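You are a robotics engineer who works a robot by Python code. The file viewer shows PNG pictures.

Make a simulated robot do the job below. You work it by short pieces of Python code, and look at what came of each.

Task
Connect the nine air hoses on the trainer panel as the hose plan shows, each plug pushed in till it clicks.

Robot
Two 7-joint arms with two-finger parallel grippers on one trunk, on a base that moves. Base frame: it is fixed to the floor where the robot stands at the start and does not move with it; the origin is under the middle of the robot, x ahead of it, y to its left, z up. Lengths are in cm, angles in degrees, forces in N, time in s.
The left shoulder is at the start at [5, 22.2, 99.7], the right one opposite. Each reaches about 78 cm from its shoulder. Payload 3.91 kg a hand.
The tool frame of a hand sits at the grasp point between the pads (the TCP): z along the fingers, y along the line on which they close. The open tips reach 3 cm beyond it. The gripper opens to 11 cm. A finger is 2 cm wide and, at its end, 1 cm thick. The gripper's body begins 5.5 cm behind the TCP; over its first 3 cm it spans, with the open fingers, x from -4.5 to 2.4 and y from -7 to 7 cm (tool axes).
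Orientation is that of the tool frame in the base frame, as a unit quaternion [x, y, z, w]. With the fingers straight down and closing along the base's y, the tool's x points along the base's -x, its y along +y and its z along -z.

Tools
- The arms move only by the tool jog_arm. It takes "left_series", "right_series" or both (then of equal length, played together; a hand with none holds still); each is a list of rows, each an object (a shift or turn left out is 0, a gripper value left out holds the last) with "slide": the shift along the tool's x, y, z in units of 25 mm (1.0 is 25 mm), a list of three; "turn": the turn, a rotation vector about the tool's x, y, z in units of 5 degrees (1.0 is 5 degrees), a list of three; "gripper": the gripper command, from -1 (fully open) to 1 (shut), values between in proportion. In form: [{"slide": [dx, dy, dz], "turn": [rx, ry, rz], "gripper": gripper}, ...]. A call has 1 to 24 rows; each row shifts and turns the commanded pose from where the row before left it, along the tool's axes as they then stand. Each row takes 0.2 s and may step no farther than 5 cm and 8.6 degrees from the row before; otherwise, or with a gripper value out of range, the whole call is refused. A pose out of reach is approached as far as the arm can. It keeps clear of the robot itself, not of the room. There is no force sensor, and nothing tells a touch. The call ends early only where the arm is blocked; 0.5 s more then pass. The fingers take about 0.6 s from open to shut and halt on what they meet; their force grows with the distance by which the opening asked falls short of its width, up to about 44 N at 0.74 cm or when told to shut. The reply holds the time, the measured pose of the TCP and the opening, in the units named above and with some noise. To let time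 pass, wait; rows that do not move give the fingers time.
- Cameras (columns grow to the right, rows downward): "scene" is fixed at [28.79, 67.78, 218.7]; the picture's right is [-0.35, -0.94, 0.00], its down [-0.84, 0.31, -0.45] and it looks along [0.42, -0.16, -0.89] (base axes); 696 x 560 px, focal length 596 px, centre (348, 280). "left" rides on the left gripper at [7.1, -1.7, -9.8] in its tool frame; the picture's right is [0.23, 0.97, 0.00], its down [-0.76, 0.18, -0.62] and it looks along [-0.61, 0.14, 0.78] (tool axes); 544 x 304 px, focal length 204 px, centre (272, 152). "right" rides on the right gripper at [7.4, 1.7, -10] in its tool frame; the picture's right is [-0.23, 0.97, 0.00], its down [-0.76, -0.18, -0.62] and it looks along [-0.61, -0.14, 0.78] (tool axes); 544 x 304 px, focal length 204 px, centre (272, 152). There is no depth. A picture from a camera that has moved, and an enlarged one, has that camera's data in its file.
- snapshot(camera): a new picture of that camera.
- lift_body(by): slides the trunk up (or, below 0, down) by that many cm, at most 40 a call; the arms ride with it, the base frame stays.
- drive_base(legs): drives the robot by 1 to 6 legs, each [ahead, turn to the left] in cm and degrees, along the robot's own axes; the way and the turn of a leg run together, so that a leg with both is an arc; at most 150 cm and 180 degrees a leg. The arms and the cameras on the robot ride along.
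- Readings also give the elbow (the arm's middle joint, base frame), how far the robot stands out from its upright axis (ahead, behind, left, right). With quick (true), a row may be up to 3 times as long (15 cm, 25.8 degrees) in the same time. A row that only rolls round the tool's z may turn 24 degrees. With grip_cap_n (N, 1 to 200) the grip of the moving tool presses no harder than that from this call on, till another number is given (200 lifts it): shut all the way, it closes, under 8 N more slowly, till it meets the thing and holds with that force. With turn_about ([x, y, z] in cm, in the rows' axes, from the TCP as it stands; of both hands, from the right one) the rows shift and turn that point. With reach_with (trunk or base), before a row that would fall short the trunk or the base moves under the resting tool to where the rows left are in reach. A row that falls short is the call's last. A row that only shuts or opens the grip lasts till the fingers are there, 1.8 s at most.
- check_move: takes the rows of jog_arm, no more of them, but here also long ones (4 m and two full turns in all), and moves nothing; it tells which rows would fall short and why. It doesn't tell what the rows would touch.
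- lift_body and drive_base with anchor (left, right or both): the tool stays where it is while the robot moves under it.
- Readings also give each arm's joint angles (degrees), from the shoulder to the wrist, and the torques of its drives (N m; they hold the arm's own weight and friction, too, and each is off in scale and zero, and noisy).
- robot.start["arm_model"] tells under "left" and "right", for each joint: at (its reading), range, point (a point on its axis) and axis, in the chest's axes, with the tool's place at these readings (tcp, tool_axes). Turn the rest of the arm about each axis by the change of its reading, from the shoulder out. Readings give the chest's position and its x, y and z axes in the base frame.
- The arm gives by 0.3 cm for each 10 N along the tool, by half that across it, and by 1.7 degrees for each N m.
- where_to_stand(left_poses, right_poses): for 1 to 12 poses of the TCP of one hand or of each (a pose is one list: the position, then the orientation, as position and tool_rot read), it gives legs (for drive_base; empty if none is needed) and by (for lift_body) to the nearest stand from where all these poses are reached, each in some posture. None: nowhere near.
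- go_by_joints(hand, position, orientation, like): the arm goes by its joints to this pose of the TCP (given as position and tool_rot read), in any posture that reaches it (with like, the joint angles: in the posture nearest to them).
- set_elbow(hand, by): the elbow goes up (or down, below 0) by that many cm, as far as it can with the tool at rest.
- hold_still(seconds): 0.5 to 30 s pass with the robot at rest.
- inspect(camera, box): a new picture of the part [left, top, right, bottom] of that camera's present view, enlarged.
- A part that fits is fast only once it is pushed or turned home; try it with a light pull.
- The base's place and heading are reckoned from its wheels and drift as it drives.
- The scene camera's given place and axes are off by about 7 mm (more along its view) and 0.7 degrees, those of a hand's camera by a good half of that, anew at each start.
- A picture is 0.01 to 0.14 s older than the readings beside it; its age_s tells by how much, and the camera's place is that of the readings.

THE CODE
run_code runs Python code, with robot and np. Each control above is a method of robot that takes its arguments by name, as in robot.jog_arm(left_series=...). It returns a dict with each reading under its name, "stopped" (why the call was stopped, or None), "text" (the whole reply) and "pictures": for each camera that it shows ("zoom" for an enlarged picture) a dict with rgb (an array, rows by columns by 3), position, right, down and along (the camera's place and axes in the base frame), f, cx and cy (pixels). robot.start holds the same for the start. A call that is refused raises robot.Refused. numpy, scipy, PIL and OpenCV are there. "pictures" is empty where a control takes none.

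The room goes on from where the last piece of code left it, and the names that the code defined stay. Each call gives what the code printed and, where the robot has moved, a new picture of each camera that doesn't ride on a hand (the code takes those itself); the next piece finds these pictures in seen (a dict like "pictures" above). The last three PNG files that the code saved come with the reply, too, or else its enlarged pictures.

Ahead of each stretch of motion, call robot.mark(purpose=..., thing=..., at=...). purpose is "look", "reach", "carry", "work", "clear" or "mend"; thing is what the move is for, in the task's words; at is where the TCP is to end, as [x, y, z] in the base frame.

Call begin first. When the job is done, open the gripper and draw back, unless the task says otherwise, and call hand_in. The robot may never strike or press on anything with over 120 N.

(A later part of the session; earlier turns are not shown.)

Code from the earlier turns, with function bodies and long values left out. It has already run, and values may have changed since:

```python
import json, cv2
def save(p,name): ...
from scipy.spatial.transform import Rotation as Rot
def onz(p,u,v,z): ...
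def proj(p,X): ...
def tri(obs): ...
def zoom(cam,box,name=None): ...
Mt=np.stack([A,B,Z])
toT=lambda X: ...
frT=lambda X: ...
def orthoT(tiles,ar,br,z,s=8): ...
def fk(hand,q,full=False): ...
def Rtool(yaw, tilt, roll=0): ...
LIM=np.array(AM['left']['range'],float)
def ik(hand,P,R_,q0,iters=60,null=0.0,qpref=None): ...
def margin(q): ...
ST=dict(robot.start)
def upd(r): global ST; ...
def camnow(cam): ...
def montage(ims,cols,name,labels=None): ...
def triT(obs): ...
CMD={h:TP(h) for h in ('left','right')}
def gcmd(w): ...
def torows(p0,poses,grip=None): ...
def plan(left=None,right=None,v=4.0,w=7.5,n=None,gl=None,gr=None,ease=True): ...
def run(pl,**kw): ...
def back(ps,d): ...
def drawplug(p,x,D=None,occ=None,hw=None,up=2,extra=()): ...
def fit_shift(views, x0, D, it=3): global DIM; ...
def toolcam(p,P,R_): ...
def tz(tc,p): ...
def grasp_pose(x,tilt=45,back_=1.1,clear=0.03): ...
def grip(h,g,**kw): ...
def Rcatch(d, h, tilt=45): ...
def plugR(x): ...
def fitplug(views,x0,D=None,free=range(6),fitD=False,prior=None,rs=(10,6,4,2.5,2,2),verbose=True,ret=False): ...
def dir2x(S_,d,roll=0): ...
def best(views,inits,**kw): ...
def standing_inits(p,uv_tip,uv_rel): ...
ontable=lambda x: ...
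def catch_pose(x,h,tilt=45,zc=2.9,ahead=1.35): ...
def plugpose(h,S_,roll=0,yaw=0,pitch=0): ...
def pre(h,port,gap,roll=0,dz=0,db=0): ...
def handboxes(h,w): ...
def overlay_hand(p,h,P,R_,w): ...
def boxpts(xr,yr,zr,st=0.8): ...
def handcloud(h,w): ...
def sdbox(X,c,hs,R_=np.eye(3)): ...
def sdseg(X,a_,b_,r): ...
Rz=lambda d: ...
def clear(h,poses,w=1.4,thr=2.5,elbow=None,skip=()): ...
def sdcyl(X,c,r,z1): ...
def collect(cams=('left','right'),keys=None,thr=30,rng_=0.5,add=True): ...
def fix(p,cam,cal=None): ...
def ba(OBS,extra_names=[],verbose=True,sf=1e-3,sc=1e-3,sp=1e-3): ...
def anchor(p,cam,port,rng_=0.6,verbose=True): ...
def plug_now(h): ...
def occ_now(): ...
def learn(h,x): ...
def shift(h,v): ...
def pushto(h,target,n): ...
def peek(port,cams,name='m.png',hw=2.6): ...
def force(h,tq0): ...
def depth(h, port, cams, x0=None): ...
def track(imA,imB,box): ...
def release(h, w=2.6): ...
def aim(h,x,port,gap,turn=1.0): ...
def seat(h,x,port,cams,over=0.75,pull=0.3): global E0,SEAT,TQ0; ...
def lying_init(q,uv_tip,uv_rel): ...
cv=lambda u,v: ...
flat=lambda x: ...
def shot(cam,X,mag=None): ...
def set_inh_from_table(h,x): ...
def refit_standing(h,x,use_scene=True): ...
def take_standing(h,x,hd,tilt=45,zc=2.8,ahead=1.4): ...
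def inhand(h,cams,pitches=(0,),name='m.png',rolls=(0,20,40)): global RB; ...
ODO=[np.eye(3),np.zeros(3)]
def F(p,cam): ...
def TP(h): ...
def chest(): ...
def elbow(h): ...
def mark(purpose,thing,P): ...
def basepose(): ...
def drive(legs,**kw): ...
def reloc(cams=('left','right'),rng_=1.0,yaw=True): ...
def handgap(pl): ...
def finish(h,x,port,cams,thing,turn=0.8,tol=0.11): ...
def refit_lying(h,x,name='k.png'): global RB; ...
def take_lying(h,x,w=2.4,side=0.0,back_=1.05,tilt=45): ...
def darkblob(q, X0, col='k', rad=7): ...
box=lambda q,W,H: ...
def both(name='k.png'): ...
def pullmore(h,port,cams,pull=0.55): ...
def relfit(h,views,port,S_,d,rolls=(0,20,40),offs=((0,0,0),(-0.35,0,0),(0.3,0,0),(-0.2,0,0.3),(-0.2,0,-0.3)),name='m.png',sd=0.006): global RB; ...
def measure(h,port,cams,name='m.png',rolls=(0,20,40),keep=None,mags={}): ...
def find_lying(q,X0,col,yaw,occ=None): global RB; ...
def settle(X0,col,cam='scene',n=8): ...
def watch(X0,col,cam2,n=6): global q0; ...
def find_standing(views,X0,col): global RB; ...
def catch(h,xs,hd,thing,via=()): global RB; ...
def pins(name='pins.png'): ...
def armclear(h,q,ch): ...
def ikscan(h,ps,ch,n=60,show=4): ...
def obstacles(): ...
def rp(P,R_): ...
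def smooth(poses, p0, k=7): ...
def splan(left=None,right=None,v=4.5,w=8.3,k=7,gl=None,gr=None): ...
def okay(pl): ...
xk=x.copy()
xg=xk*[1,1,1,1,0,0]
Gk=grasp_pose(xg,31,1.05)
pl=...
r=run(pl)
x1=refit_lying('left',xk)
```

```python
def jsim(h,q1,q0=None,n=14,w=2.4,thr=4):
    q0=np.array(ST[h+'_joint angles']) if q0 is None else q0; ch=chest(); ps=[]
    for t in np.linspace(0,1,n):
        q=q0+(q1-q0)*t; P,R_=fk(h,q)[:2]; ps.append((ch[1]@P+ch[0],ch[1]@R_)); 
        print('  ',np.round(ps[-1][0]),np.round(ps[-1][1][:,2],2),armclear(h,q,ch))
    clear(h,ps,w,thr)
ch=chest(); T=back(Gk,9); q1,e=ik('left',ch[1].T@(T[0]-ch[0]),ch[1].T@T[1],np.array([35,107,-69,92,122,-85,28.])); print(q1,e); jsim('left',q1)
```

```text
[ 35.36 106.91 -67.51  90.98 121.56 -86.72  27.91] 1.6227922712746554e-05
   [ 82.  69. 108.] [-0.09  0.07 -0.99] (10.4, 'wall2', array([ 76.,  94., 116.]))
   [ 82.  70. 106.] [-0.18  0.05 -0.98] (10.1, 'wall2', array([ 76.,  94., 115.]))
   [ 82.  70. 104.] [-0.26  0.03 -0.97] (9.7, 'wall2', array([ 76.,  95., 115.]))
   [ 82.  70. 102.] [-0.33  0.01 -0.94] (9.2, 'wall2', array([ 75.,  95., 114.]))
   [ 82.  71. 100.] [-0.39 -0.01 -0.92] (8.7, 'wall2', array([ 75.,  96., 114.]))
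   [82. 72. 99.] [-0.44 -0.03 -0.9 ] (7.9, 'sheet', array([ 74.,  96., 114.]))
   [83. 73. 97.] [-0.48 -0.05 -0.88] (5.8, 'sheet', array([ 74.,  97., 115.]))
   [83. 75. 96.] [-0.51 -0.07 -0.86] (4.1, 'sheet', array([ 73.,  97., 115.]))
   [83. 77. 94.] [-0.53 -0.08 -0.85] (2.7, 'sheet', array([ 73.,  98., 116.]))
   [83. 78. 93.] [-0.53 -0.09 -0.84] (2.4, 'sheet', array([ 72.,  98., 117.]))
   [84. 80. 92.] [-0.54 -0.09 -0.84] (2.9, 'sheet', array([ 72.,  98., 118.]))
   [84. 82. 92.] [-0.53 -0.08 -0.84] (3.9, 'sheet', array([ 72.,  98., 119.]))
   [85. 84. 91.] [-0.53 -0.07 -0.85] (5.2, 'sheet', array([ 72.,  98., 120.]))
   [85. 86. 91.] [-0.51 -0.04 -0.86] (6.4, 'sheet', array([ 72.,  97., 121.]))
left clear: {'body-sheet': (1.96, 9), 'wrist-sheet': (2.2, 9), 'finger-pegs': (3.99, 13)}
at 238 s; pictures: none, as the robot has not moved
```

```python
T=(np.array([86,86,101.]),Rtool(184.5,24)); q1,e=ik('left',ch[1].T@(T[0]-ch[0]),ch[1].T@T[1],np.array([25,110,-50,100,122,-85,28.])); print(q1,e); jsim('left',q1,n=9)
def tobase(ps):
    P=ODO[0].T@(frT(ps[0])-ODO[1]); R_=ODO[0].T@Mt.T@ps[1]; return P,Rot.from_matrix(R_).as_quat()
print(tobase(CMD['left']),ST['left_position'],ST['left_tool_rot'])
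```

```text
[ 27.24 121.62 -52.55  97.02 129.03 -88.9   27.8 ] 1.5136520183450062e-05
   [ 82.  69. 108.] [-0.09  0.07 -0.99] (10.4, 'wall2', array([ 76.,  94., 116.]))
   [ 81.  70. 105.] [-0.25  0.02 -0.97] (9.3, 'wall2', array([ 75.,  95., 114.]))
   [ 81.  72. 102.] [-0.37 -0.04 -0.93] (7.9, 'wall2', array([ 74.,  97., 114.]))
   [ 81.  74. 100.] [-0.45 -0.1  -0.89] (6.4, 'wall2', array([ 72.,  98., 114.]))
   [81. 76. 99.] [-0.49 -0.14 -0.86] (5.1, 'wall2', array([ 70.,  99., 115.]))
   [82. 79. 98.] [-0.5  -0.16 -0.85] (4.4, 'wall2', array([ 69., 100., 118.]))
   [83. 82. 99.] [-0.48 -0.15 -0.87] (4.4, 'wall2', array([ 68., 100., 121.]))
   [ 84.  85. 100.] [-0.44 -0.11 -0.89] (5.5, 'wall2', array([ 68.,  99., 125.]))
   [ 86.  86. 101.] [-0.41 -0.03 -0.91] (7.8, 'wall2', array([ 69.,  97., 128.]))
left clear: {}
(array([ 65.17,  84.99, 107.52]), array([ 0.21,  0.98,  0.01, -0.06])) [65.17, 84.99, 107.52] [0.205, 0.977, 0.014, -0.056]
at 238 s; pictures: none, as the robot has not moved
```

```python
def gojoint(h,T,like):
    P,Q=tobase(T); r=upd(robot.go_by_joints(hand=h,position=P.round(2).tolist(),orientation=Q.round(4).tolist(),like=np.round(like,1).tolist()))
    Pn,Rn=TP(h); CMD[h]=(T if np.linalg.norm(Pn-T[0])<0.5 else (Pn,Rn)); print(r['stopped'],Pn,np.round(ST[h+'_joint angles']),elbow(h),chest()[0]); return r
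def run(pl,**kw):
    n=len(next(iter(pl.values()))[1]); bad=False
    for i in range(0,n,24):
        r=upd(robot.jog_arm(**{h+'_series':x[1][i:i+24] for h,x in pl.items()},**kw))
        for h,x in pl.items(): CMD[h]=x[0][min(i+24,n)-1]
        if r.get('stopped') or 'out of reach' in r['text']:
            bad=True; print('SHORT',r.get('stopped'),[l for l in r['text'].split('\n') if 'out of reach' in l or 'blocked' in l]); break
    for h in pl:
        P,R_=TP(h); print(h,'err',P-CMD[h][0],np.degrees(Rot.from_matrix(R_@CMD[h][1].T).as_rotvec()),'open',ST[h+'_opening'],'q',np.round(ST[h+'_joint angles']),'elb',np.round(toT(ST[h+'_elbow'])))
        if bad: CMD[h]=(P,R_)
    r['bad']=bad
    return r
r=gojoint('left',T,q1)
x1=find_lying(shot('left',xk[:3]+[1,0,0],3.5),xk[:2]+[1.2,0],'k',186,occ_now()); x1=refit_lying('left',x1); print(x1-xk)
```

```text
None [ 86.08  86.02 100.97] [ 29. 121. -53.  97. 128. -89.  28.] [ 68.33  97.23 128.08] [ 34.55  62.36 115.13]
best [ 79.47  85.43  80.6  185.6    0.     9.18] d [-1.  -0.1  0. ] scores [np.float64(32.0), np.float64(12.8), np.float64(10.4)]
best [ 79.47  85.44  80.6  185.83  -0.01  10.51] d [-0.99 -0.1  -0.  ] scores [np.float64(30.4)]
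[ 1.36 -0.28 -0.   -0.59 -0.04  7.  ]
at 242 s; pictures: scene, k.png
```

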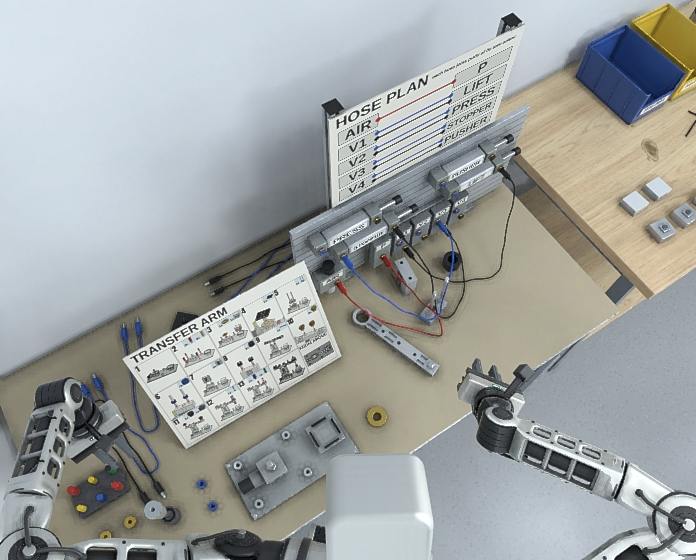

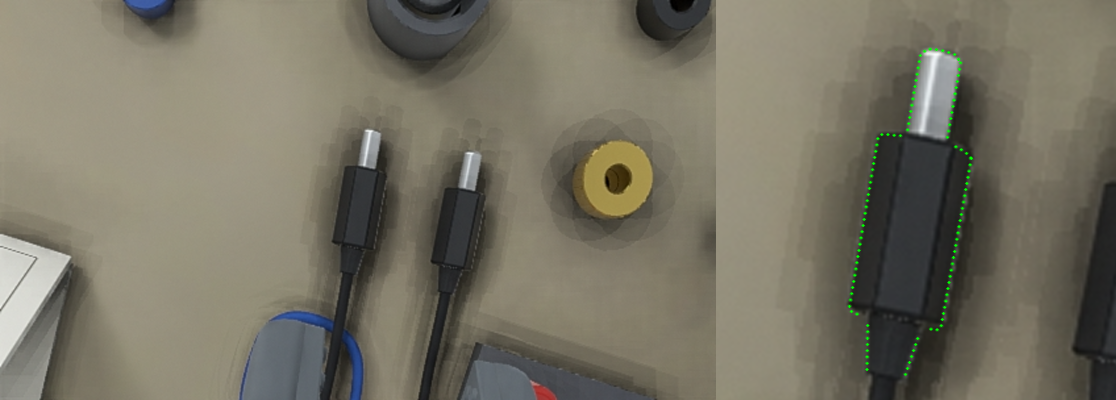

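```python
def orthocam(cam,X,hw,z,s=30,mag=3):
    q=shot(cam,[X[0],X[1],z],mag); return orthoT([q],(X[0]-hw,X[0]+hw),(X[1]-hw,X[1]+hw),z,s)
ims=[orthocam('scene',(87,25),6,81.0,mag=6),orthocam('right',(87,25),6,81.0),orthocam('scene',(75,77),6,81.0,mag=6),orthocam('left',(75,77),6,81.0)]
montage(ims,4,'k.png')
```

```text
at 242 s; pictures: k.png
```

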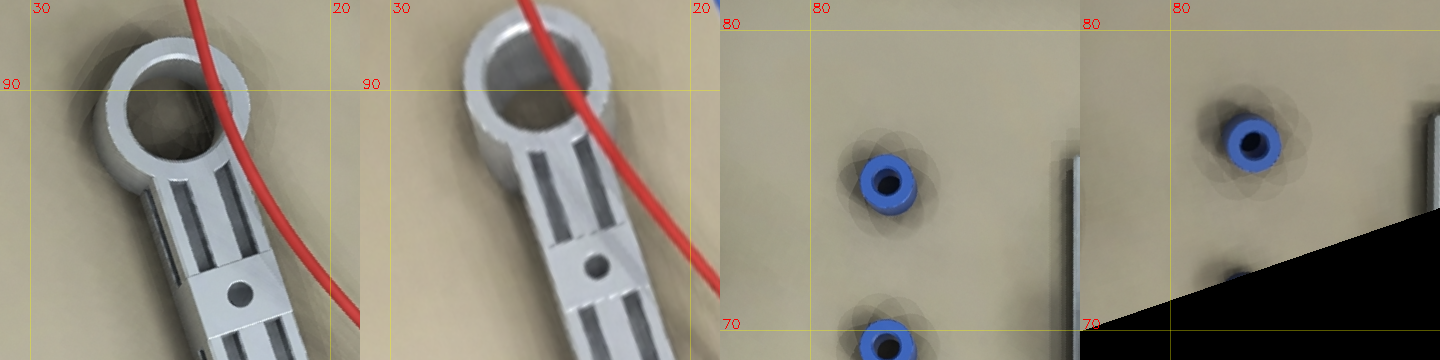

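```python
def odoshift(da,db,dy=0,c=(90,50)):
    c=frT([c[0],c[1],0]); Rm=Rz(dy); t=c-Rm@c+frT([da,db,0]); ODO[1]=Rm@ODO[1]+t; ODO[0]=Rm@ODO[0]
    for h in CMD: CMD[h]=(toT(Rm@frT(CMD[h][0])+t),Mt@Rm@Mt.T@CMD[h][1])
odoshift(-1.25,0.2); xk=x1+[-1.25,0.2,0,0,0,0]; print(xk,basepose()[0])
xg=xk*[1,1,1,1,0,0]; xg[3]=185
Gk=grasp_pose(xg,31,1.05); pl=plan(left=[back(Gk,6)],v=3.0); print(okay(pl)); clear('left',pl['left'][0]+[Gk],2.4,3)
r=run(pl); x1=refit_lying('left',xk); print(x1-xk)
```

```text
[ 78.22  85.64  80.6  185.83  -0.01  10.51] [33.35 62.7   0.  ]
True
left clear: {'finger-table': (0.03, 6), 'finger-pegs': (2.21, 6), 'body-pegs': (1.48, 6), 'cam-tall': (2.95, 6)}
left err [-0.09 -0.09  0.02] [-0.02 -0.14 -0.03] open 2.38 q [ 24. 106. -62.  90. 124. -80.  27.] elb [ 73.  96. 122.]
best [ 78.22  85.6   80.6  186.15  -0.03  -3.78] d [-0.99 -0.11 -0.  ] scores [np.float64(31.4)]
[ -0.    -0.04   0.     0.32  -0.02 -14.29]
at 244 s; pictures: scene, k.png
```

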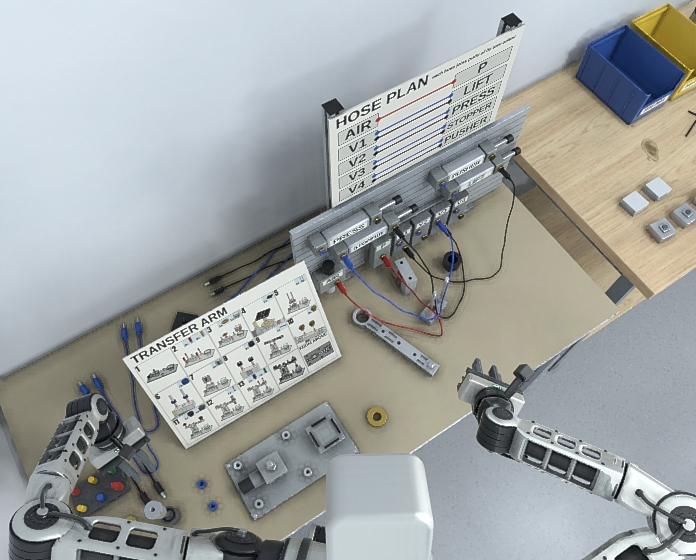

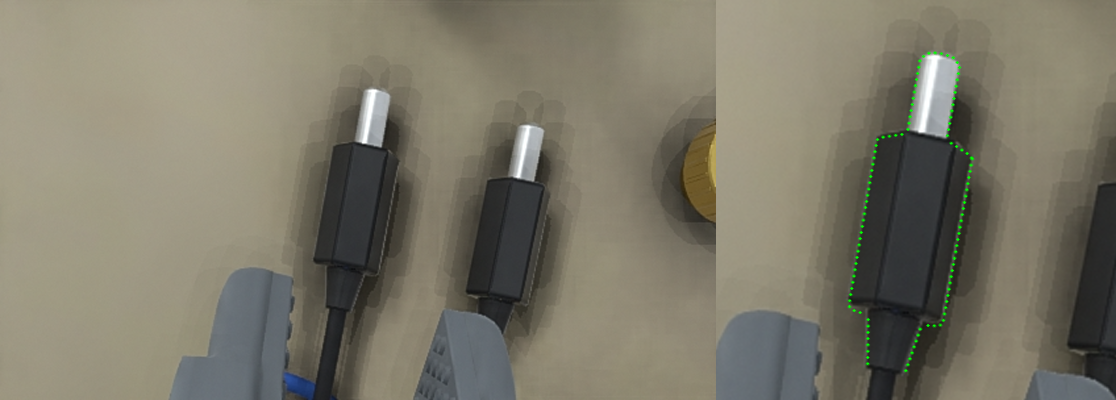

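```python
q=F(camnow('left'),'left'); save(camnow('left'),'l.png')
p=zoom('scene',[60,400,200,513],'a.png')
Gk=grasp_pose(x1*[1,1,1,1,0,0],31,1.05)
for c in ([-4.5,7,-5.5],[-4.5,-7,-5.5],[-4.5,7,-8.5],[2.4,7,-5.5]): print(c,Gk[0]+Gk[1]@np.array(c))
```

```text
[-4.5, 7, -5.5] [86.76 93.56 85.56]
[-4.5, -7, -5.5] [88.27 79.64 85.56]
[-4.5, 7, -8.5] [88.3  93.73 88.13]
[2.4, 7, -5.5] [80.88 92.93 89.11]
at 244 s; pictures: l.png, a.png
```

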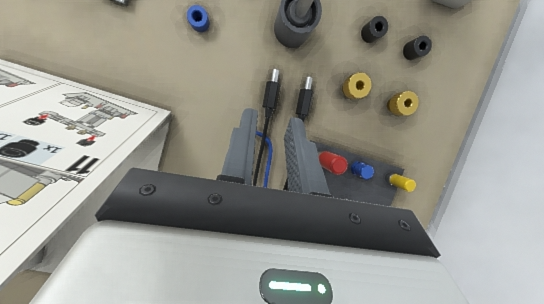

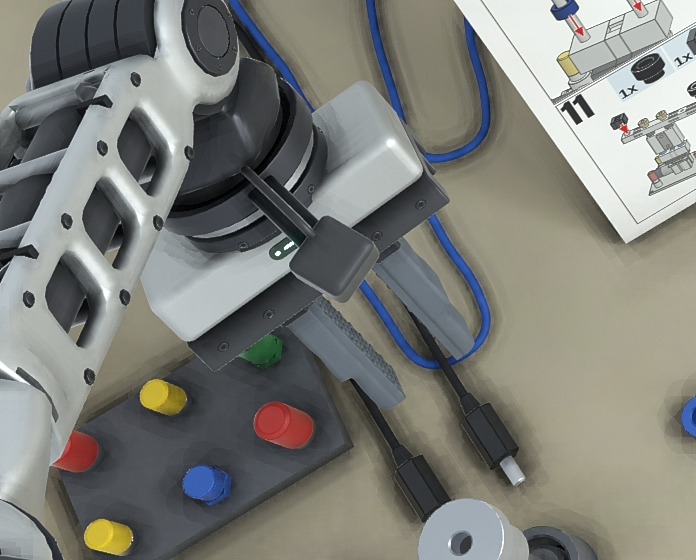

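```python
ps_=F(p,'scene'); ql=shot('left',[84.1,92.7,84],4); save(ql,'l.png'); print(proj(ql,frT([84.1,92.7,85.2])),proj(ps_,frT([84.1,92.7,85.2])),proj(ps_,frT([88.1,92.4,86.2])))
```

```text
[296.65 164.53] [270.37 415.45] [232.78 327.7 ]
at 244 s; pictures: l.png
```

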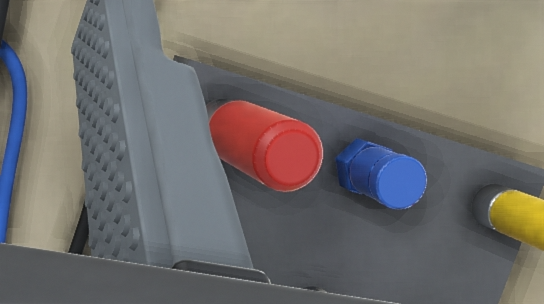

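```python
print(triT([(ps_,278,424),(ql,292,157)]))
ok=take_lying('left',x1*[1,1,1,1,0,0],2.4,0,1.05,31)
save(shot('left',x1[:3],3),'l.png')
```

```text
(array([83.93, 92.82, 84.49]), [array([-2.9, -1.2]), array([-2.6, -5.5])])
left err [ 0.12 -0.13 -0.  ] [ 0.21 -0.09  0.08] open 2.38 q [ 21. 103. -69.  94. 124. -69.  28.] elb [ 73.  96. 120.]
inh [1.   0.07 3.59]
left opening 1.35
at 246 s; pictures: scene, l.png
```

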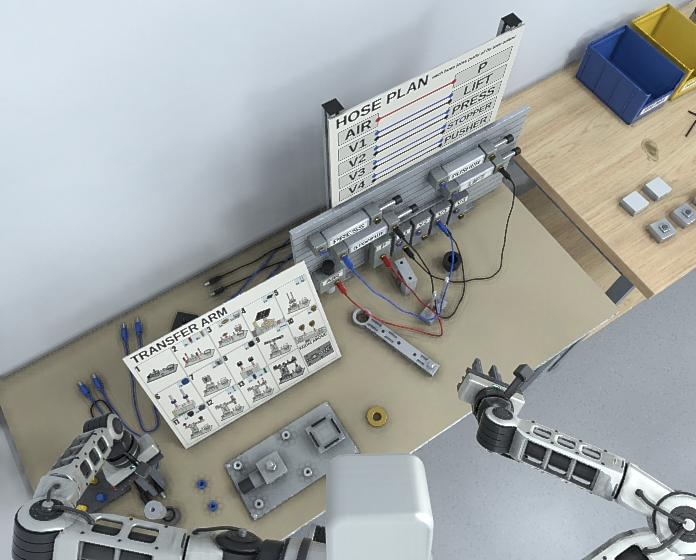

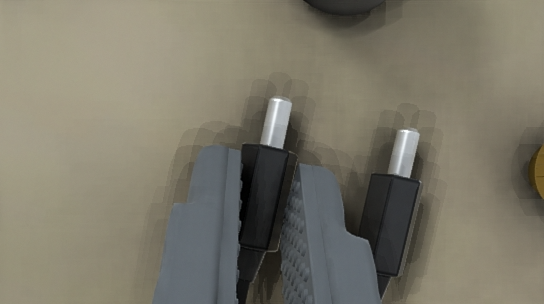

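```python
ws=[(np.array([83.5,86,90.]),Rtool(184,27)),(np.array([94,86,103.]),Rtool(155,15)),(np.array([103,85,115.]),Rtool(115,25)),(np.array([104,85,128.]),Rtool(80,38))]
pl=plan(left=ws,v=3.2,w=7.5); print(okay(pl),len(pl['left'][0])); clear('left',pl['left'][0],1.4,4)
def armtrack(h,poses,q=None,every=3):
    q=np.array(ST[h+'_joint angles']) if q is None else q; ch=chest()
    for i,(P,R_) in enumerate(poses):
        q,e=ik(h,ch[1].T@(P-ch[0]),ch[1].T@R_,q,null=0.1)
        if i%every==0 or i==len(poses)-1: print('  ',i,np.round(q),round(e,2),armclear(h,q,ch))
    return q
armtrack('left',pl['left'][0])
```

```text
True 19
left clear: {'finger-table': (1.51, 0), 'finger-tall': (3.82, 0), 'finger-pegs': (3.19, 0), 'body-pegs': (2.53, 0), 'cam-tall': (3.59, 0)}
   0 [ 23. 105. -68.  95. 124. -71.  28.] 0.0 (6.4, 'sheet', array([ 72.,  96., 121.]))
   3 [ 31. 110. -60.  94. 118. -85.  24.] 0.0 (6.6, 'sheet', array([ 70.,  97., 123.]))
   6 [  36.  105.  -44.   85.  106. -101.   11.] 0.0 (7.6, 'wall2', array([ 72.,  97., 121.]))
   9 [  -8.  106.    6.   68.  100. -111.  -14.] 0.0 (12.0, 'wall2', array([ 75.,  93., 123.]))
   12 [ -35.  122.   20.   45.  103. -112.  -49.] 0.0 (12.6, 'wall', array([ 78.,  85., 127.]))
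   15 [ -35.  129.   23.   38.   92. -113.  -75.] 0.0 (13.9, 'wall', array([ 78.,  82., 130.]))
   18 [ -31.  133.   25.   38.   83. -111.  -95.] 0.0 (16.4, 'wall', array([ 76.,  81., 132.]))
at 247 s; pictures: scene
```

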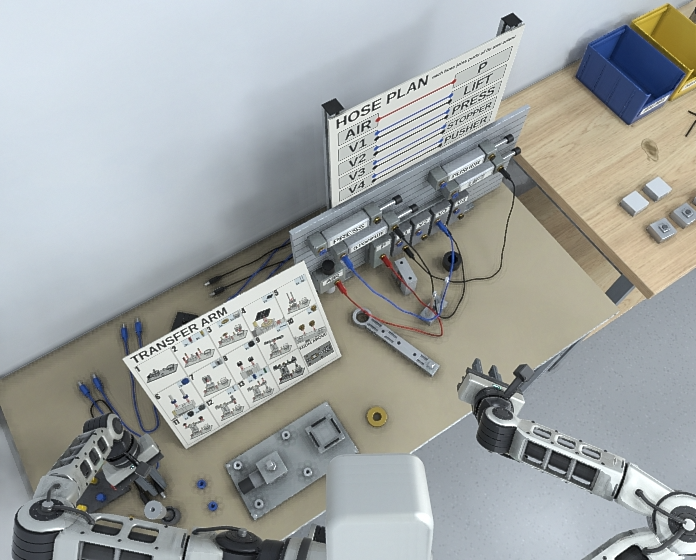

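```python
def Rz_(zd,yaw):
    z=np.array(zd,float); z/=np.linalg.norm(z); x=np.array([np.cos(np.radians(yaw)),np.sin(np.radians(yaw)),0]); y=np.cross(z,x); y/=np.linalg.norm(y); return np.stack([np.cross(y,z),y,z],1)
ws=[(np.array([83.5,86,90.]),Rtool(184,25)),(np.array([95,86,103.]),Rz_([0,0.1,-1],155)),(np.array([104,85,115.]),Rz_([.45,.3,-.85],105)),(np.array([105,85,128.]),Rz_([.68,.36,-.64],50))]
pl=plan(left=ws,v=3.2,w=7.5); ok=okay(pl); print(ok,len(pl['left'][0])); clear('left',pl['left'][0],1.4,4); armtrack('left',pl['left'][0])
if ok:
    mark('carry','black air hose',ws[-1][0]); r=run(pl)
    zoom('scene',[40,290,230,520],'a.png'); save(camnow('left'),'l.png')
```

```text
True 23
left clear: {'finger-table': (1.47, 0), 'finger-tall': (3.83, 0), 'finger-pegs': (3.19, 0), 'body-pegs': (2.56, 0), 'cam-tall': (3.48, 0)}
   0 [ 23. 105. -69.  95. 124. -71.  28.] 0.0 (6.5, 'sheet', array([ 72.,  96., 121.]))
   3 [ 32. 112. -61.  98. 117. -79.  26.] 0.0 (6.9, 'wall2', array([ 70.,  98., 124.]))
   6 [ 38. 111. -50.  94. 105. -88.  15.] 0.0 (6.5, 'wall2', array([ 69.,  98., 123.]))
   9 [ 40. 106. -37.  89.  91. -96.  -1.] 0.0 (7.1, 'wall2', array([ 71.,  97., 122.]))
   12 [  38.   98.  -20.   87.   73. -105.  -21.] 0.0 (8.6, 'wall2', array([ 73.,  96., 119.]))
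   15 [  48.   83.  -10.   85.   45. -113.  -52.] 0.0 (12.0, 'wall2', array([ 76.,  92., 114.]))
   18 [  73.   80.  -27.   84.   34. -115.  -79.] 0.35 (13.9, 'wall2', array([ 78.,  91., 115.]))
   21 [  84.   74.  -27.   82.   23. -115. -108.] 0.0 (15.3, 'tall', array([ 79.,  88., 116.]))
   22 [  85.   73.  -26.   82.   21. -114. -114.] 0.0 (15.4, 'tall', array([ 79.,  88., 116.]))
left err [ 0.03  0.01 -0.11] [ 0.12 -0.01  0.44] open 1.35 q [ 12. 128.  -7.  82.  82. -77. -85.] elb [ 69.  92. 133.]
at 252 s; pictures: scene, a.png, l.png
```

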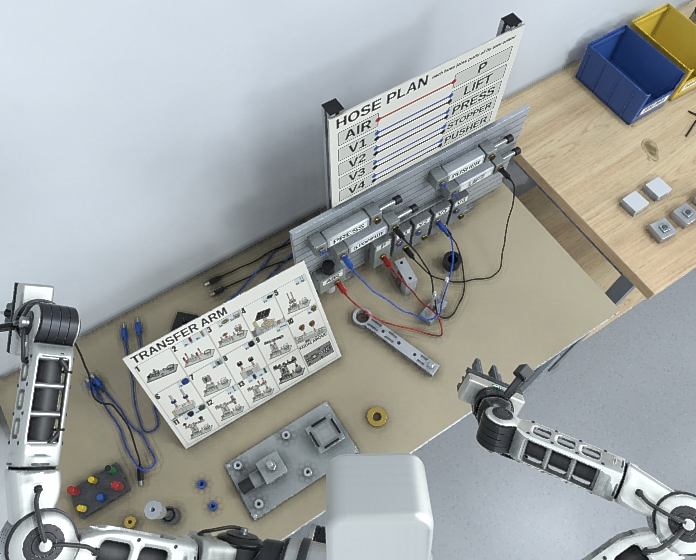

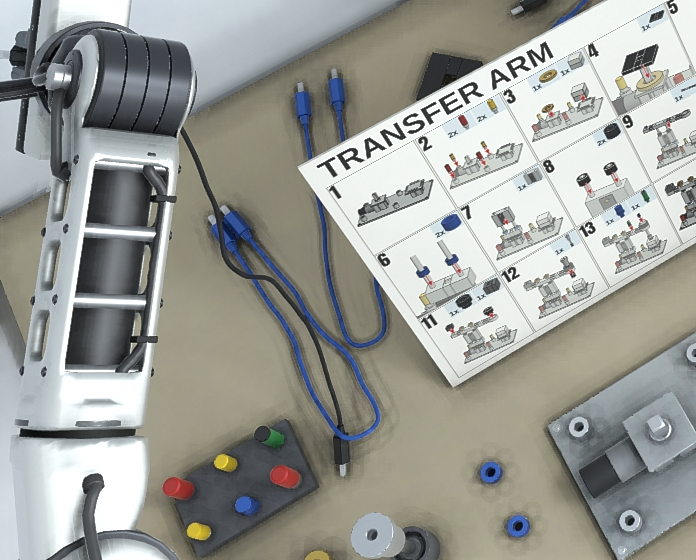

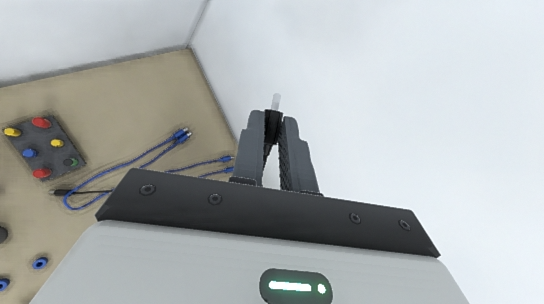

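```python
p=zoom('scene',[90,410,206,503],'a.png'); p2_=zoom('scene',[55,345,171,438],'b.png'); save(shot('left',[86,87,81],3),'l.png')
```

```text
at 252 s; pictures: a.png, b.png, l.png
```

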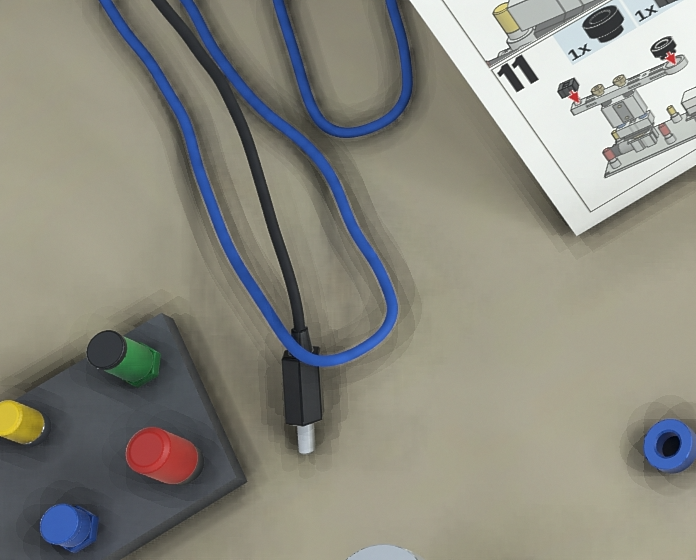

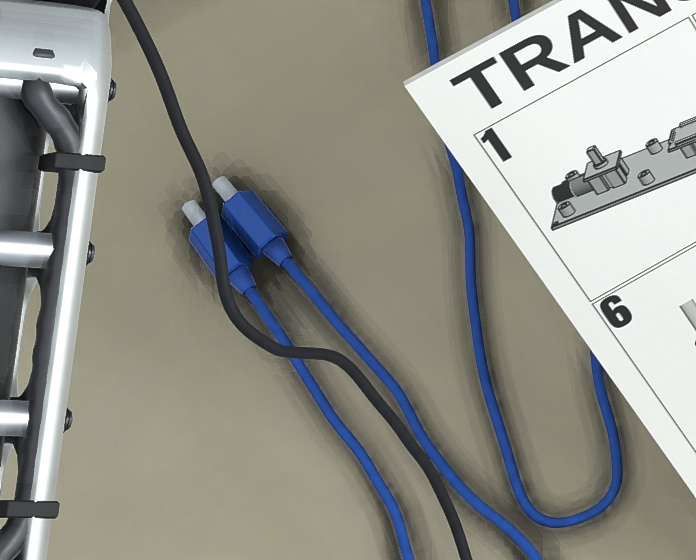

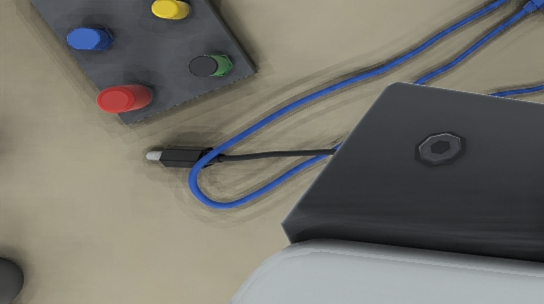

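```python
ws=[(np.array([106,86,134.]),Rz_([.78,.3,-.55],38)),(np.array([103,86,143.]),Rtool(22,68))]
pl=plan(left=ws,v=2.2,w=7.5); ok=okay(pl); print(ok,len(pl['left'][0])); armtrack('left',pl['left'][0])
if ok:
    r=run(pl)
    zoom('scene',[0,290,230,520],'a.png'); save(camnow('left'),'l.png')
```

```text
True 9
   0 [ 13. 123.  -0.  81.  76. -82. -88.] 0.0 (11.0, 'wall2', array([ 69.,  93., 131.]))
   3 [  12.  119.   12.   75.   69.  -83. -105.] 0.0 (10.9, 'wall2', array([ 70.,  94., 130.]))
   6 [  12.  123.   15.   75.   65.  -84. -123.] 0.0 (11.3, 'wall2', array([ 69.,  93., 132.]))
   8 [  13.  125.   17.   74.   64.  -83. -133.] 0.0 (11.4, 'wall2', array([ 68.,  93., 133.]))
left err [0.13 0.12 0.12] [-0.13  0.07  0.05] open 1.35 q [  15.  134.    3.   74.   76.  -74. -130.] elb [ 66.  92. 136.]
at 255 s; pictures: scene, a.png, l.png
```

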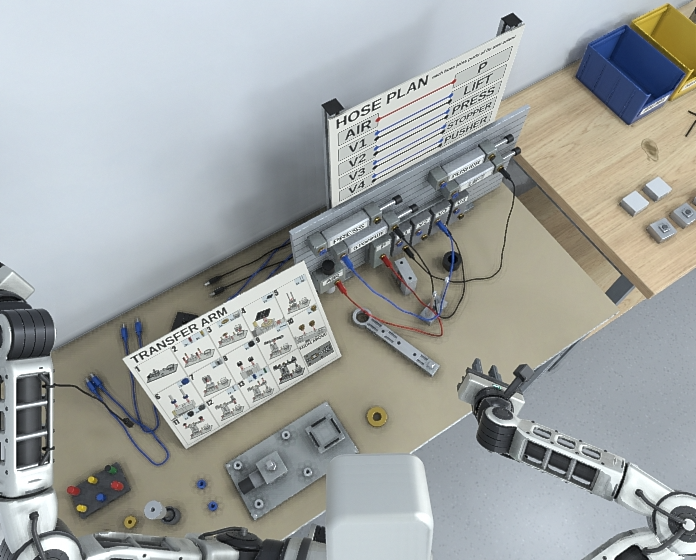

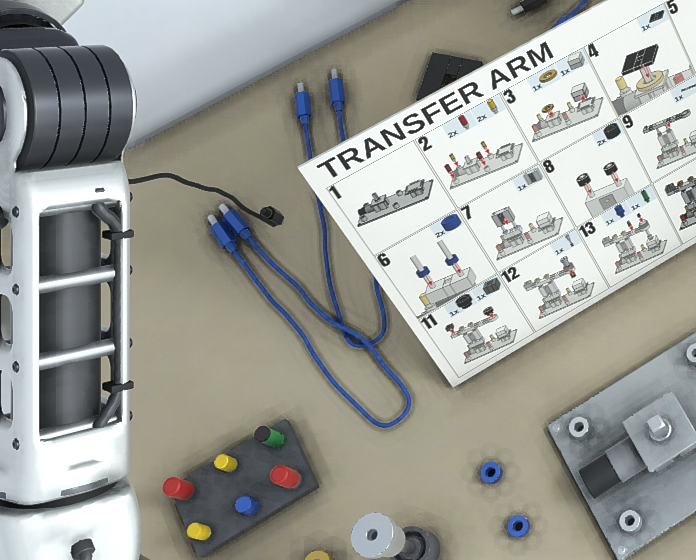

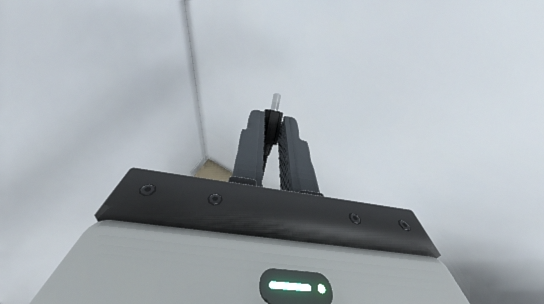

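```python
import time
ims=[];ts=[]
for i in range(10):
    t0=time.time(); r=robot.inspect(camera='scene',box=[30,320,204,460]); ims.append(r['pictures']['zoom']); ts.append((r.get('clock'),r['pictures']['zoom'].get('age_s'),time.time()-t0))
print(r.keys(),r['pictures']['zoom'].keys()); print(ts)
montage([cv2.resize(p['rgb'],(348,280)) for p in ims],5,'k.png')
```

```text
dict_keys(['stopped', 'text', '4.00 times; it has an f, cx and cy of its own', 'pictures']) dict_keys(['position', 'right', 'down', 'along', 'f', 'cx', 'cy', 'age_s', 'rgb'])
[(None, 0.047, 4.030012130737305), (None, 0.024, 1.4603207111358643), (None, 0.047, 1.222355604171753), (None, 0.048, 1.3495800495147705), (None, 0.028, 1.3602004051208496), (None, 0.051, 1.3829104900360107), (None, 0.042, 1.0923693180084229), (None, 0.052, 1.155102014541626), (None, 0.042, 1.099062442779541), (None, 0.032, 1.2491164207458496)]
at 258 s; pictures: k.png
```

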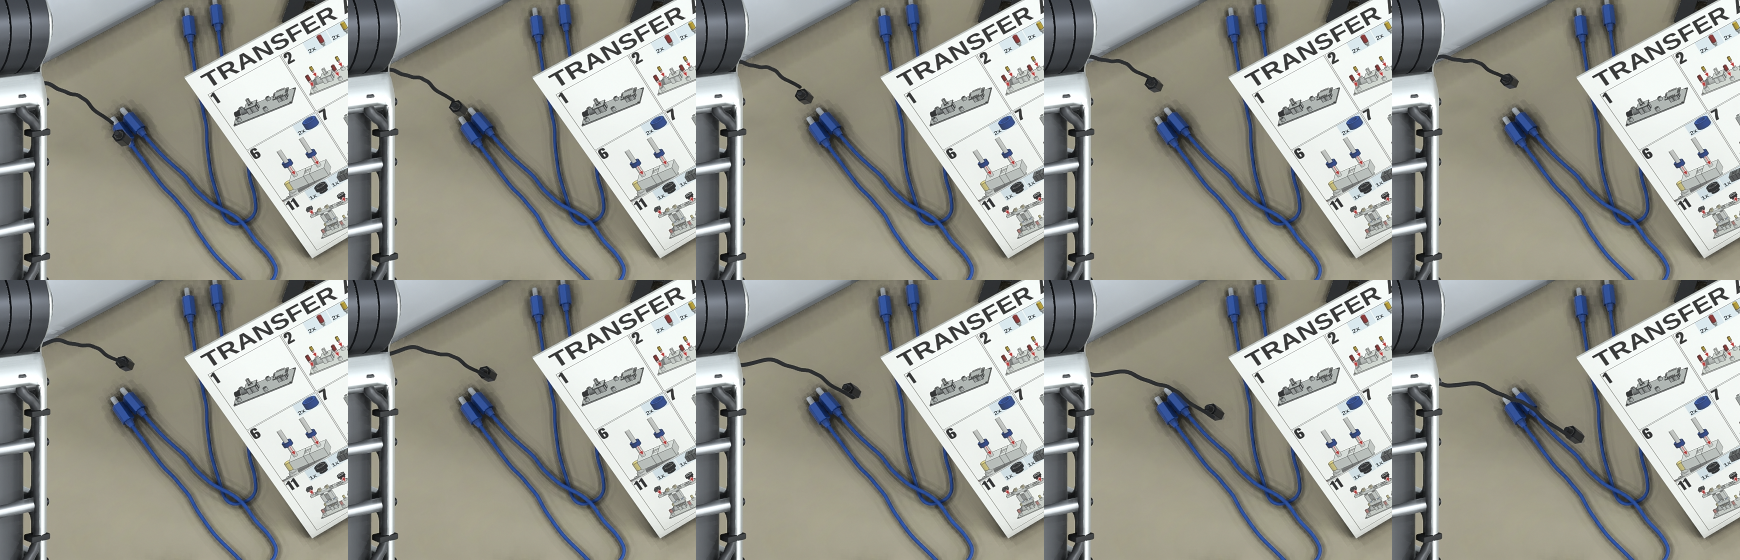

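```python
OM=2*np.pi/1.42
def swing(X0,col,n=18,hw=22,show=False):
    X0=np.array(X0,float); fs=F(camnow('scene'),'scene'); c=proj(fs,frT(X0)); s=fs['f']/np.dot(frT(X0)-fs['position'],fs['along'])*hw
    bx=[int(max(0,c[0]-s)),int(max(0,c[1]-s*0.8)),int(min(696,c[0]+s)),int(min(560,c[1]+s*0.8))]
    ps=[robot.inspect(camera='scene',box=bx)['pictures']['zoom'] for i in range(n)]; t0=time.time()
    K=[];X=[];ims=[]
    for k,p in enumerate(ps):
        q=F(p,'scene'); im=q['rgb'][::2,::2].astype(np.int16); r_,g_,b_=im[...,0],im[...,1],im[...,2]
        ims.append({'k':im.max(2)<75,'b':(b_>r_+45)&(b_>g_+25)}[col])
    bg=cv2.dilate((np.mean(ims,0)>0.7).astype(np.uint8),np.ones((3,3),np.uint8))>0; scl=q['f']/np.dot(frT(X0)-q['position'],q['along'])/2
    for k,m in enumerate(ims):
        dt=cv2.distanceTransform((m&~bg).astype(np.uint8),cv2.DIST_L2,5); j=np.unravel_index(dt.argmax(),dt.shape)
        if dt[j]>0.45*scl: K.append(k); X.append(toT(onz(q,j[1]*2+.5,j[0]*2+.5,X0[2]))[:2])
    K=np.array(K); X=np.array(X); ages=np.array([ps[k]['age_s'] for k in K]); bs=None
    for dt in np.arange(0.06,0.16,0.002):
        t=(K-(n-1))*dt-ages; A_=np.stack([np.ones_like(t),np.cos(OM*t),np.sin(OM*t)],1); w=np.ones(len(t))
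        for it in range(3):
            co=np.linalg.lstsq(A_*w[:,None],X*w[:,None],rcond=None)[0]; e=np.linalg.norm(A_@co-X,axis=1); w=1/np.maximum(1,e/0.8)
        sc=np.minimum(e,2).mean()
        if bs is None or sc<bs[0]: bs=(sc,dt,co)
    if show: print(np.round(X.T,1))
    return dict(err=bs[0],dt=bs[1],c=bs[2][0],z=bs[2][1]+1j*bs[2][2],t0=t0,n=len(K))
s=swing([101,85,93],'k',show=True); print(s,abs(s['z']),CMD['left'][0])
```

```text
[[ 97.5 103.9 106.7 108.4 107.9 107.5 106.6 104.4 101.4  99.4  97.   94.7  93.5  92.8  93.1  94. ]
 [ 86.5  87.2  86.3  86.2  85.2  84.6  84.1  83.5  83.   82.7  83.   83.3  83.7  84.4  85.2  85.8]]
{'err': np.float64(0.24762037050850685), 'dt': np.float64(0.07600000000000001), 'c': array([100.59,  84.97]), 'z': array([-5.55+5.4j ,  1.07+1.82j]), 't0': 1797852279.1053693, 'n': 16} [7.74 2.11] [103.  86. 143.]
at 262 s; pictures: 837_zoom.png, 838_zoom.png, 839_zoom.png
```

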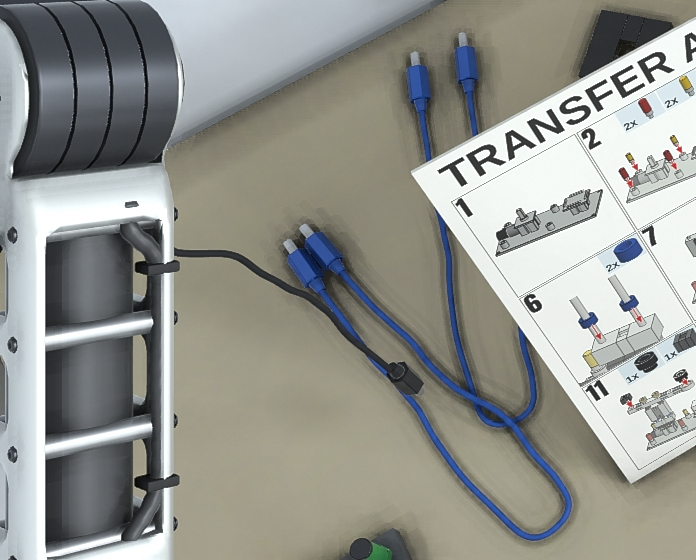

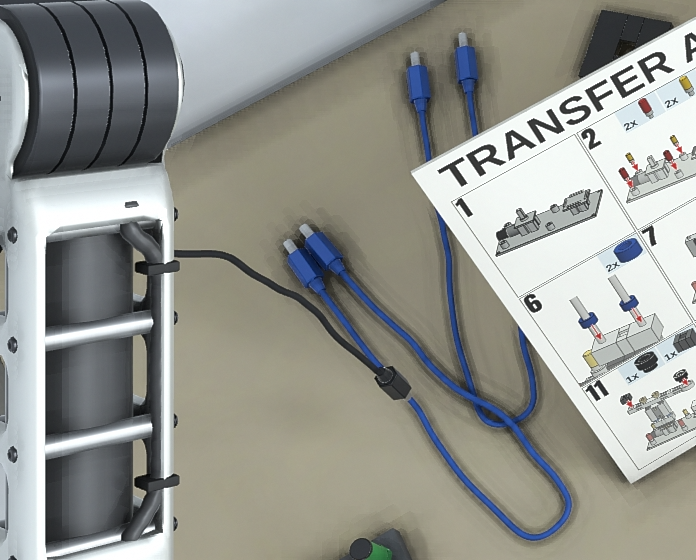

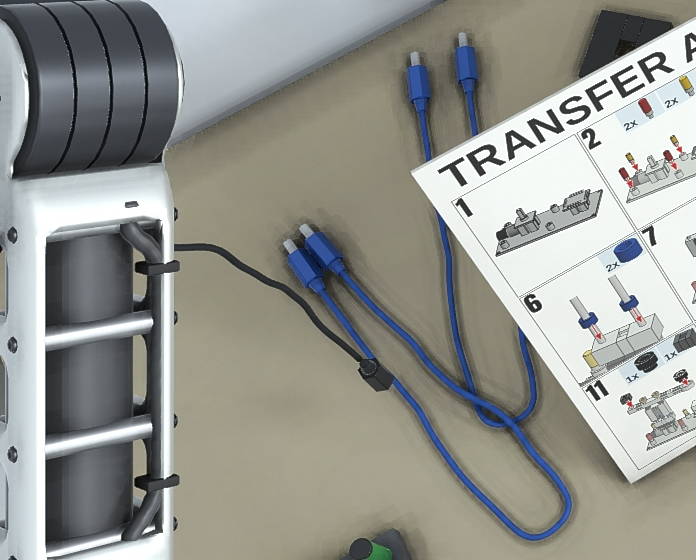

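```python
def calm(pl,h,s,m=13,gain=1.05):
    poses=pl[h][0]; m=min(m,len(poses)); w=np.sin(np.pi*np.arange(1,m+1)/m)**2
    t=(time.time()-s['t0'])+0.076+0.25+0.01+0.2*np.arange(1,m+1)
    Bs=np.stack([w*np.cos(OM*t),w*np.sin(OM*t)],1); G=(Bs*np.exp(1j*OM*t)[:,None]).sum(0)*0.2*0.936
    M_=np.array([G.real,G.imag]); need=1j*s['z']/OM*gain; U=Bs@np.linalg.solve(M_,np.array([need.real,need.imag]))
    ps=[(P+(np.r_[U[k],0] if k<m else 0),R_) for k,(P,R_) in enumerate(poses)]
    out=dict(pl); out[h]=(ps,torows(CMD[h],ps,None)); return out
pl1=splan(left=[(np.array([96,85.5,150.]),Rtool(10,76)),(np.array([84,74,153.]),Rtool(-15,82))],v=2.4,w=6)
print(len(pl1['left'][0]),okay(pl1)); armtrack('left',pl1['left'][0])
s['t0']=time.time(); t0=time.time(); p_=calm(pl1,'left',s); print(time.time()-t0,max(np.linalg.norm(r_['slide'])*2.5 for r_ in p_['left'][1]))
c0=CMD['left']; CMD['left']=pl1['left'][0][-1]
pl2=splan(left=[(np.array([72,50,152.]),Rtool(-40,78)),(np.array([64,31,148.]),Rtool(-50,70)),(np.array([63.5,27.5,139.]),Rtool(-50,65))],v=3.8,w=6); CMD['left']=c0
q_=armtrack('left',pl1['left'][0],every=99); print(len(pl2['left'][0])); armtrack('left',pl2['left'][0],q_)
save(camnow('scene'),'s.png')
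```

```text
18 True
   0 [  15.  130.    8.   75.   71.  -78. -131.] 0.0 (11.6, 'wall2', array([ 66.,  93., 134.]))
   3 [  18.  126.   17.   77.   66.  -82. -136.] 0.0 (10.4, 'wall2', array([ 67.,  94., 133.]))
   6 [  24.  125.   21.   82.   68.  -84. -141.] 0.0 (9.1, 'wall2', array([ 66.,  95., 132.]))
   9 [  28.  126.   26.   87.   74.  -84. -143.] 0.0 (8.3, 'wall2', array([ 64.,  96., 132.]))
   12 [  30.  127.   30.   92.   81.  -83. -143.] 0.0 (8.1, 'wall2', array([ 63.,  96., 132.]))
   15 [  30.  128.   33.   94.   86.  -82. -142.] 0.0 (8.1, 'wall2', array([ 63.,  96., 133.]))
   17 [  30.  129.   34.   94.   87.  -82. -142.] 0.0 (8.1, 'wall2', array([ 63.,  96., 133.]))
0.0040438175201416016 3.3506929442771454
   0 [  15.  130.    8.   75.   71.  -78. -131.] 0.0 (11.6, 'wall2', array([ 66.,  93., 134.]))
   17 [  30.  129.   34.   94.   87.  -82. -142.] 0.0 (8.1, 'wall2', array([ 63.,  96., 133.]))
22
   0 [  29.  129.   34.   94.   87.  -82. -141.] 0.0 (8.2, 'wall2', array([ 63.,  96., 133.]))
   3 [  26.  132.   38.   96.   91.  -80. -138.] 0.0 (9.3, 'wall2', array([ 62.,  95., 134.]))
   6 [  19.  138.   44.   97.   98.  -76. -131.] 0.0 (12.2, 'wall2', array([ 62.,  92., 137.]))
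   9 [   9.  147.   53.   94.  103.  -71. -125.] 0.0 (17.2, 'wall2', array([ 61.,  87., 141.]))
   12 [ -19.  147.   86.   88.   87.  -85. -119.] 6.39 (22.8, 'plate', array([ 69.,  79., 140.]))
   15 [ -28.  147.   90.   87.   83.  -84. -112.] 17.65 (22.8, 'plate', array([ 72.,  76., 138.]))
   18 [ -34.  147.   90.   89.   81.  -83. -106.] 23.05 (22.8, 'plate', array([ 73.,  75., 137.]))
   21 [ -37.  147.   90.   91.   79.  -83. -103.] 23.83 (22.8, 'plate', array([ 74.,  74., 136.]))
at 265 s; pictures: scene, s.png
```

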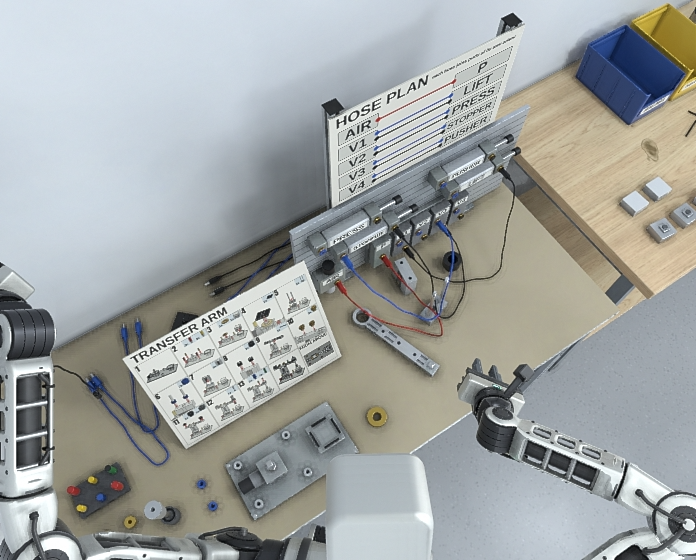

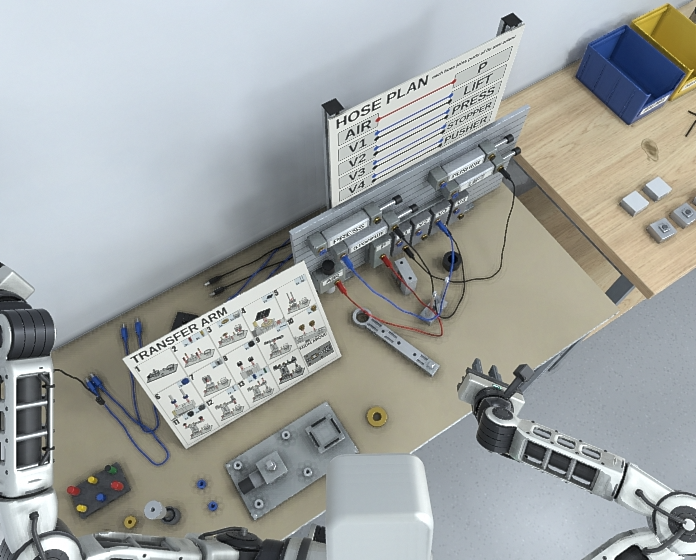

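```python
allp=pl1['left'][0]+pl2['left'][0]; print(okay({'left':(allp,None)}))
for ps in (pl1['left'][0][-1],pl2['left'][0][10],pl2['left'][0][-1]):
    print(ps[0]); o=ikscan('left',ps,chest(),n=60,show=0); o.sort(key=lambda t:t[3][2])
    for t in o[::max(1,len(o)//8)]: print('  ',np.round(t[0]),'m',round(margin(t[0])),t[1:])
```

```text
40 left hand would fall short: row 18, 19, 20, 21, 22, 23, 24 (row 18: joint 2 at its end (1 is at the shoulder); short by 1.4 cm and 1.0 degrees; another posture of the arm reaches the last pose; with reach_with the robot looks for a place from which the rows are in reach)
False
[ 84.  74. 153.]
   [ 164.   63.  -81.   94.   61. -108. -149.] m 6 (14.6, 'wall2', array([ 73.,  90., 130.]))
   [ 170.   63.  -89.   94. -117.  106.   32.] m 0 (13.7, 'wall2', array([ 73.,  91., 130.]))
   [  22.  123.   48.   94.   80.  -89. -143.] m 24 (9.2, 'wall2', array([ 66.,  95., 132.]))
   [ 33. 132.  28.  94. -90.  78.  38.] m 15 (7.8, 'wall2', array([ 61.,  97., 133.]))
   [ 128.   -1.   24.   94.  -52. -114.  134.] m 1 (22.8, 'plate', array([ 69.,  59., 135.]))
   [ 127.    0.   23.   94.  -51. -115.  134.] m 0 (22.8, 'plate', array([ 69.,  59., 135.]))
   [ 39. 147.   8.  94. -74.  62.  36.] m 0 (8.4, 'wall2', array([ 54.,  96., 136.]))
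   [ 39. 147.   8.  94. -74.  62.  36.] m 0 (8.4, 'wall2', array([ 54.,  96., 136.]))
   [ 39. 147.   8.  94. -74.  62.  36.] m 0 (8.4, 'wall2', array([ 54.,  96., 136.]))
   [140. -17.  46.  94. 106.  95. -56.] m 6 (22.8, 'plate', array([ 60.,  57., 138.]))
[ 71.42  48.25 151.29]
   [ 134.   28.  -51.   93.   57. -115. -131.] m 0 (22.8, 'plate', array([ 74.,  70., 135.]))
   [ 134.   28.  -51.   93.   57. -115. -131.] m 0 (22.8, 'plate', array([ 74.,  70., 135.]))
   [ 134.   28.  -51.   93. -123.  115.   49.] m 0 (22.8, 'plate', array([ 74.,  70., 135.]))
   [ 141.   32.  -61.   93. -115.  109.   53.] m 6 (22.8, 'plate', array([ 74.,  73., 136.]))
   [ 152.   35.  -77.   93.   75.  -99. -124.] m 16 (22.8, 'plate', array([ 72.,  77., 138.]))
   [  -1.  147.   65.   93.   97.  -76. -122.] m 0 (20.4, 'wall2', array([ 64.,  84., 141.]))
[ 63.5  27.5 139. ]
   [ 115.   -1.  -51.   83. -138.  110.   56.] m 5 (22.8, 'plate', array([ 70.,  54., 129.]))
   [ 117.    1.  -55.   83. -133.  108.   59.] m 7 (22.8, 'plate', array([ 70.,  55., 130.]))
   [ 121.    4.  -61.   83.   53. -104. -118.] m 11 (22.8, 'plate', array([ 70.,  57., 131.]))
   [ 121.    4.  -60.   83. -127.  104.   62.] m 11 (22.8, 'plate', array([ 70.,  57., 131.]))
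   [ 120.    3.  -58.   83.   51. -105. -119.] m 10 (22.8, 'plate', array([ 70.,  56., 131.]))
   [ 119.    2.  -58.   83.   50. -106. -119.] m 9 (22.8, 'plate', array([ 70.,  56., 131.]))
   [ 122.    4.  -62.   83. -125.  103.   63.] m 12 (22.8, 'plate', array([ 70.,  58., 132.]))
   [ 132.    8.  -75.   83.   67.  -93. -112.] m 22 (22.8, 'plate', array([ 70.,  61., 135.]))
   [ 130.    7.  -72.   83.   65.  -95. -113.] m 20 (22.8, 'plate', array([ 70.,  60., 135.]))
   [ 168.    2. -123.   83.  -69.   56.   69.] m 2 (22.8, 'plate', array([ 57.,  69., 144.]))
   [ 170.    1. -126.   83.  115.  -54. -113.] m 0 (22.8, 'plate', array([ 56.,  69., 144.]))
at 268 s; pictures: scene
```

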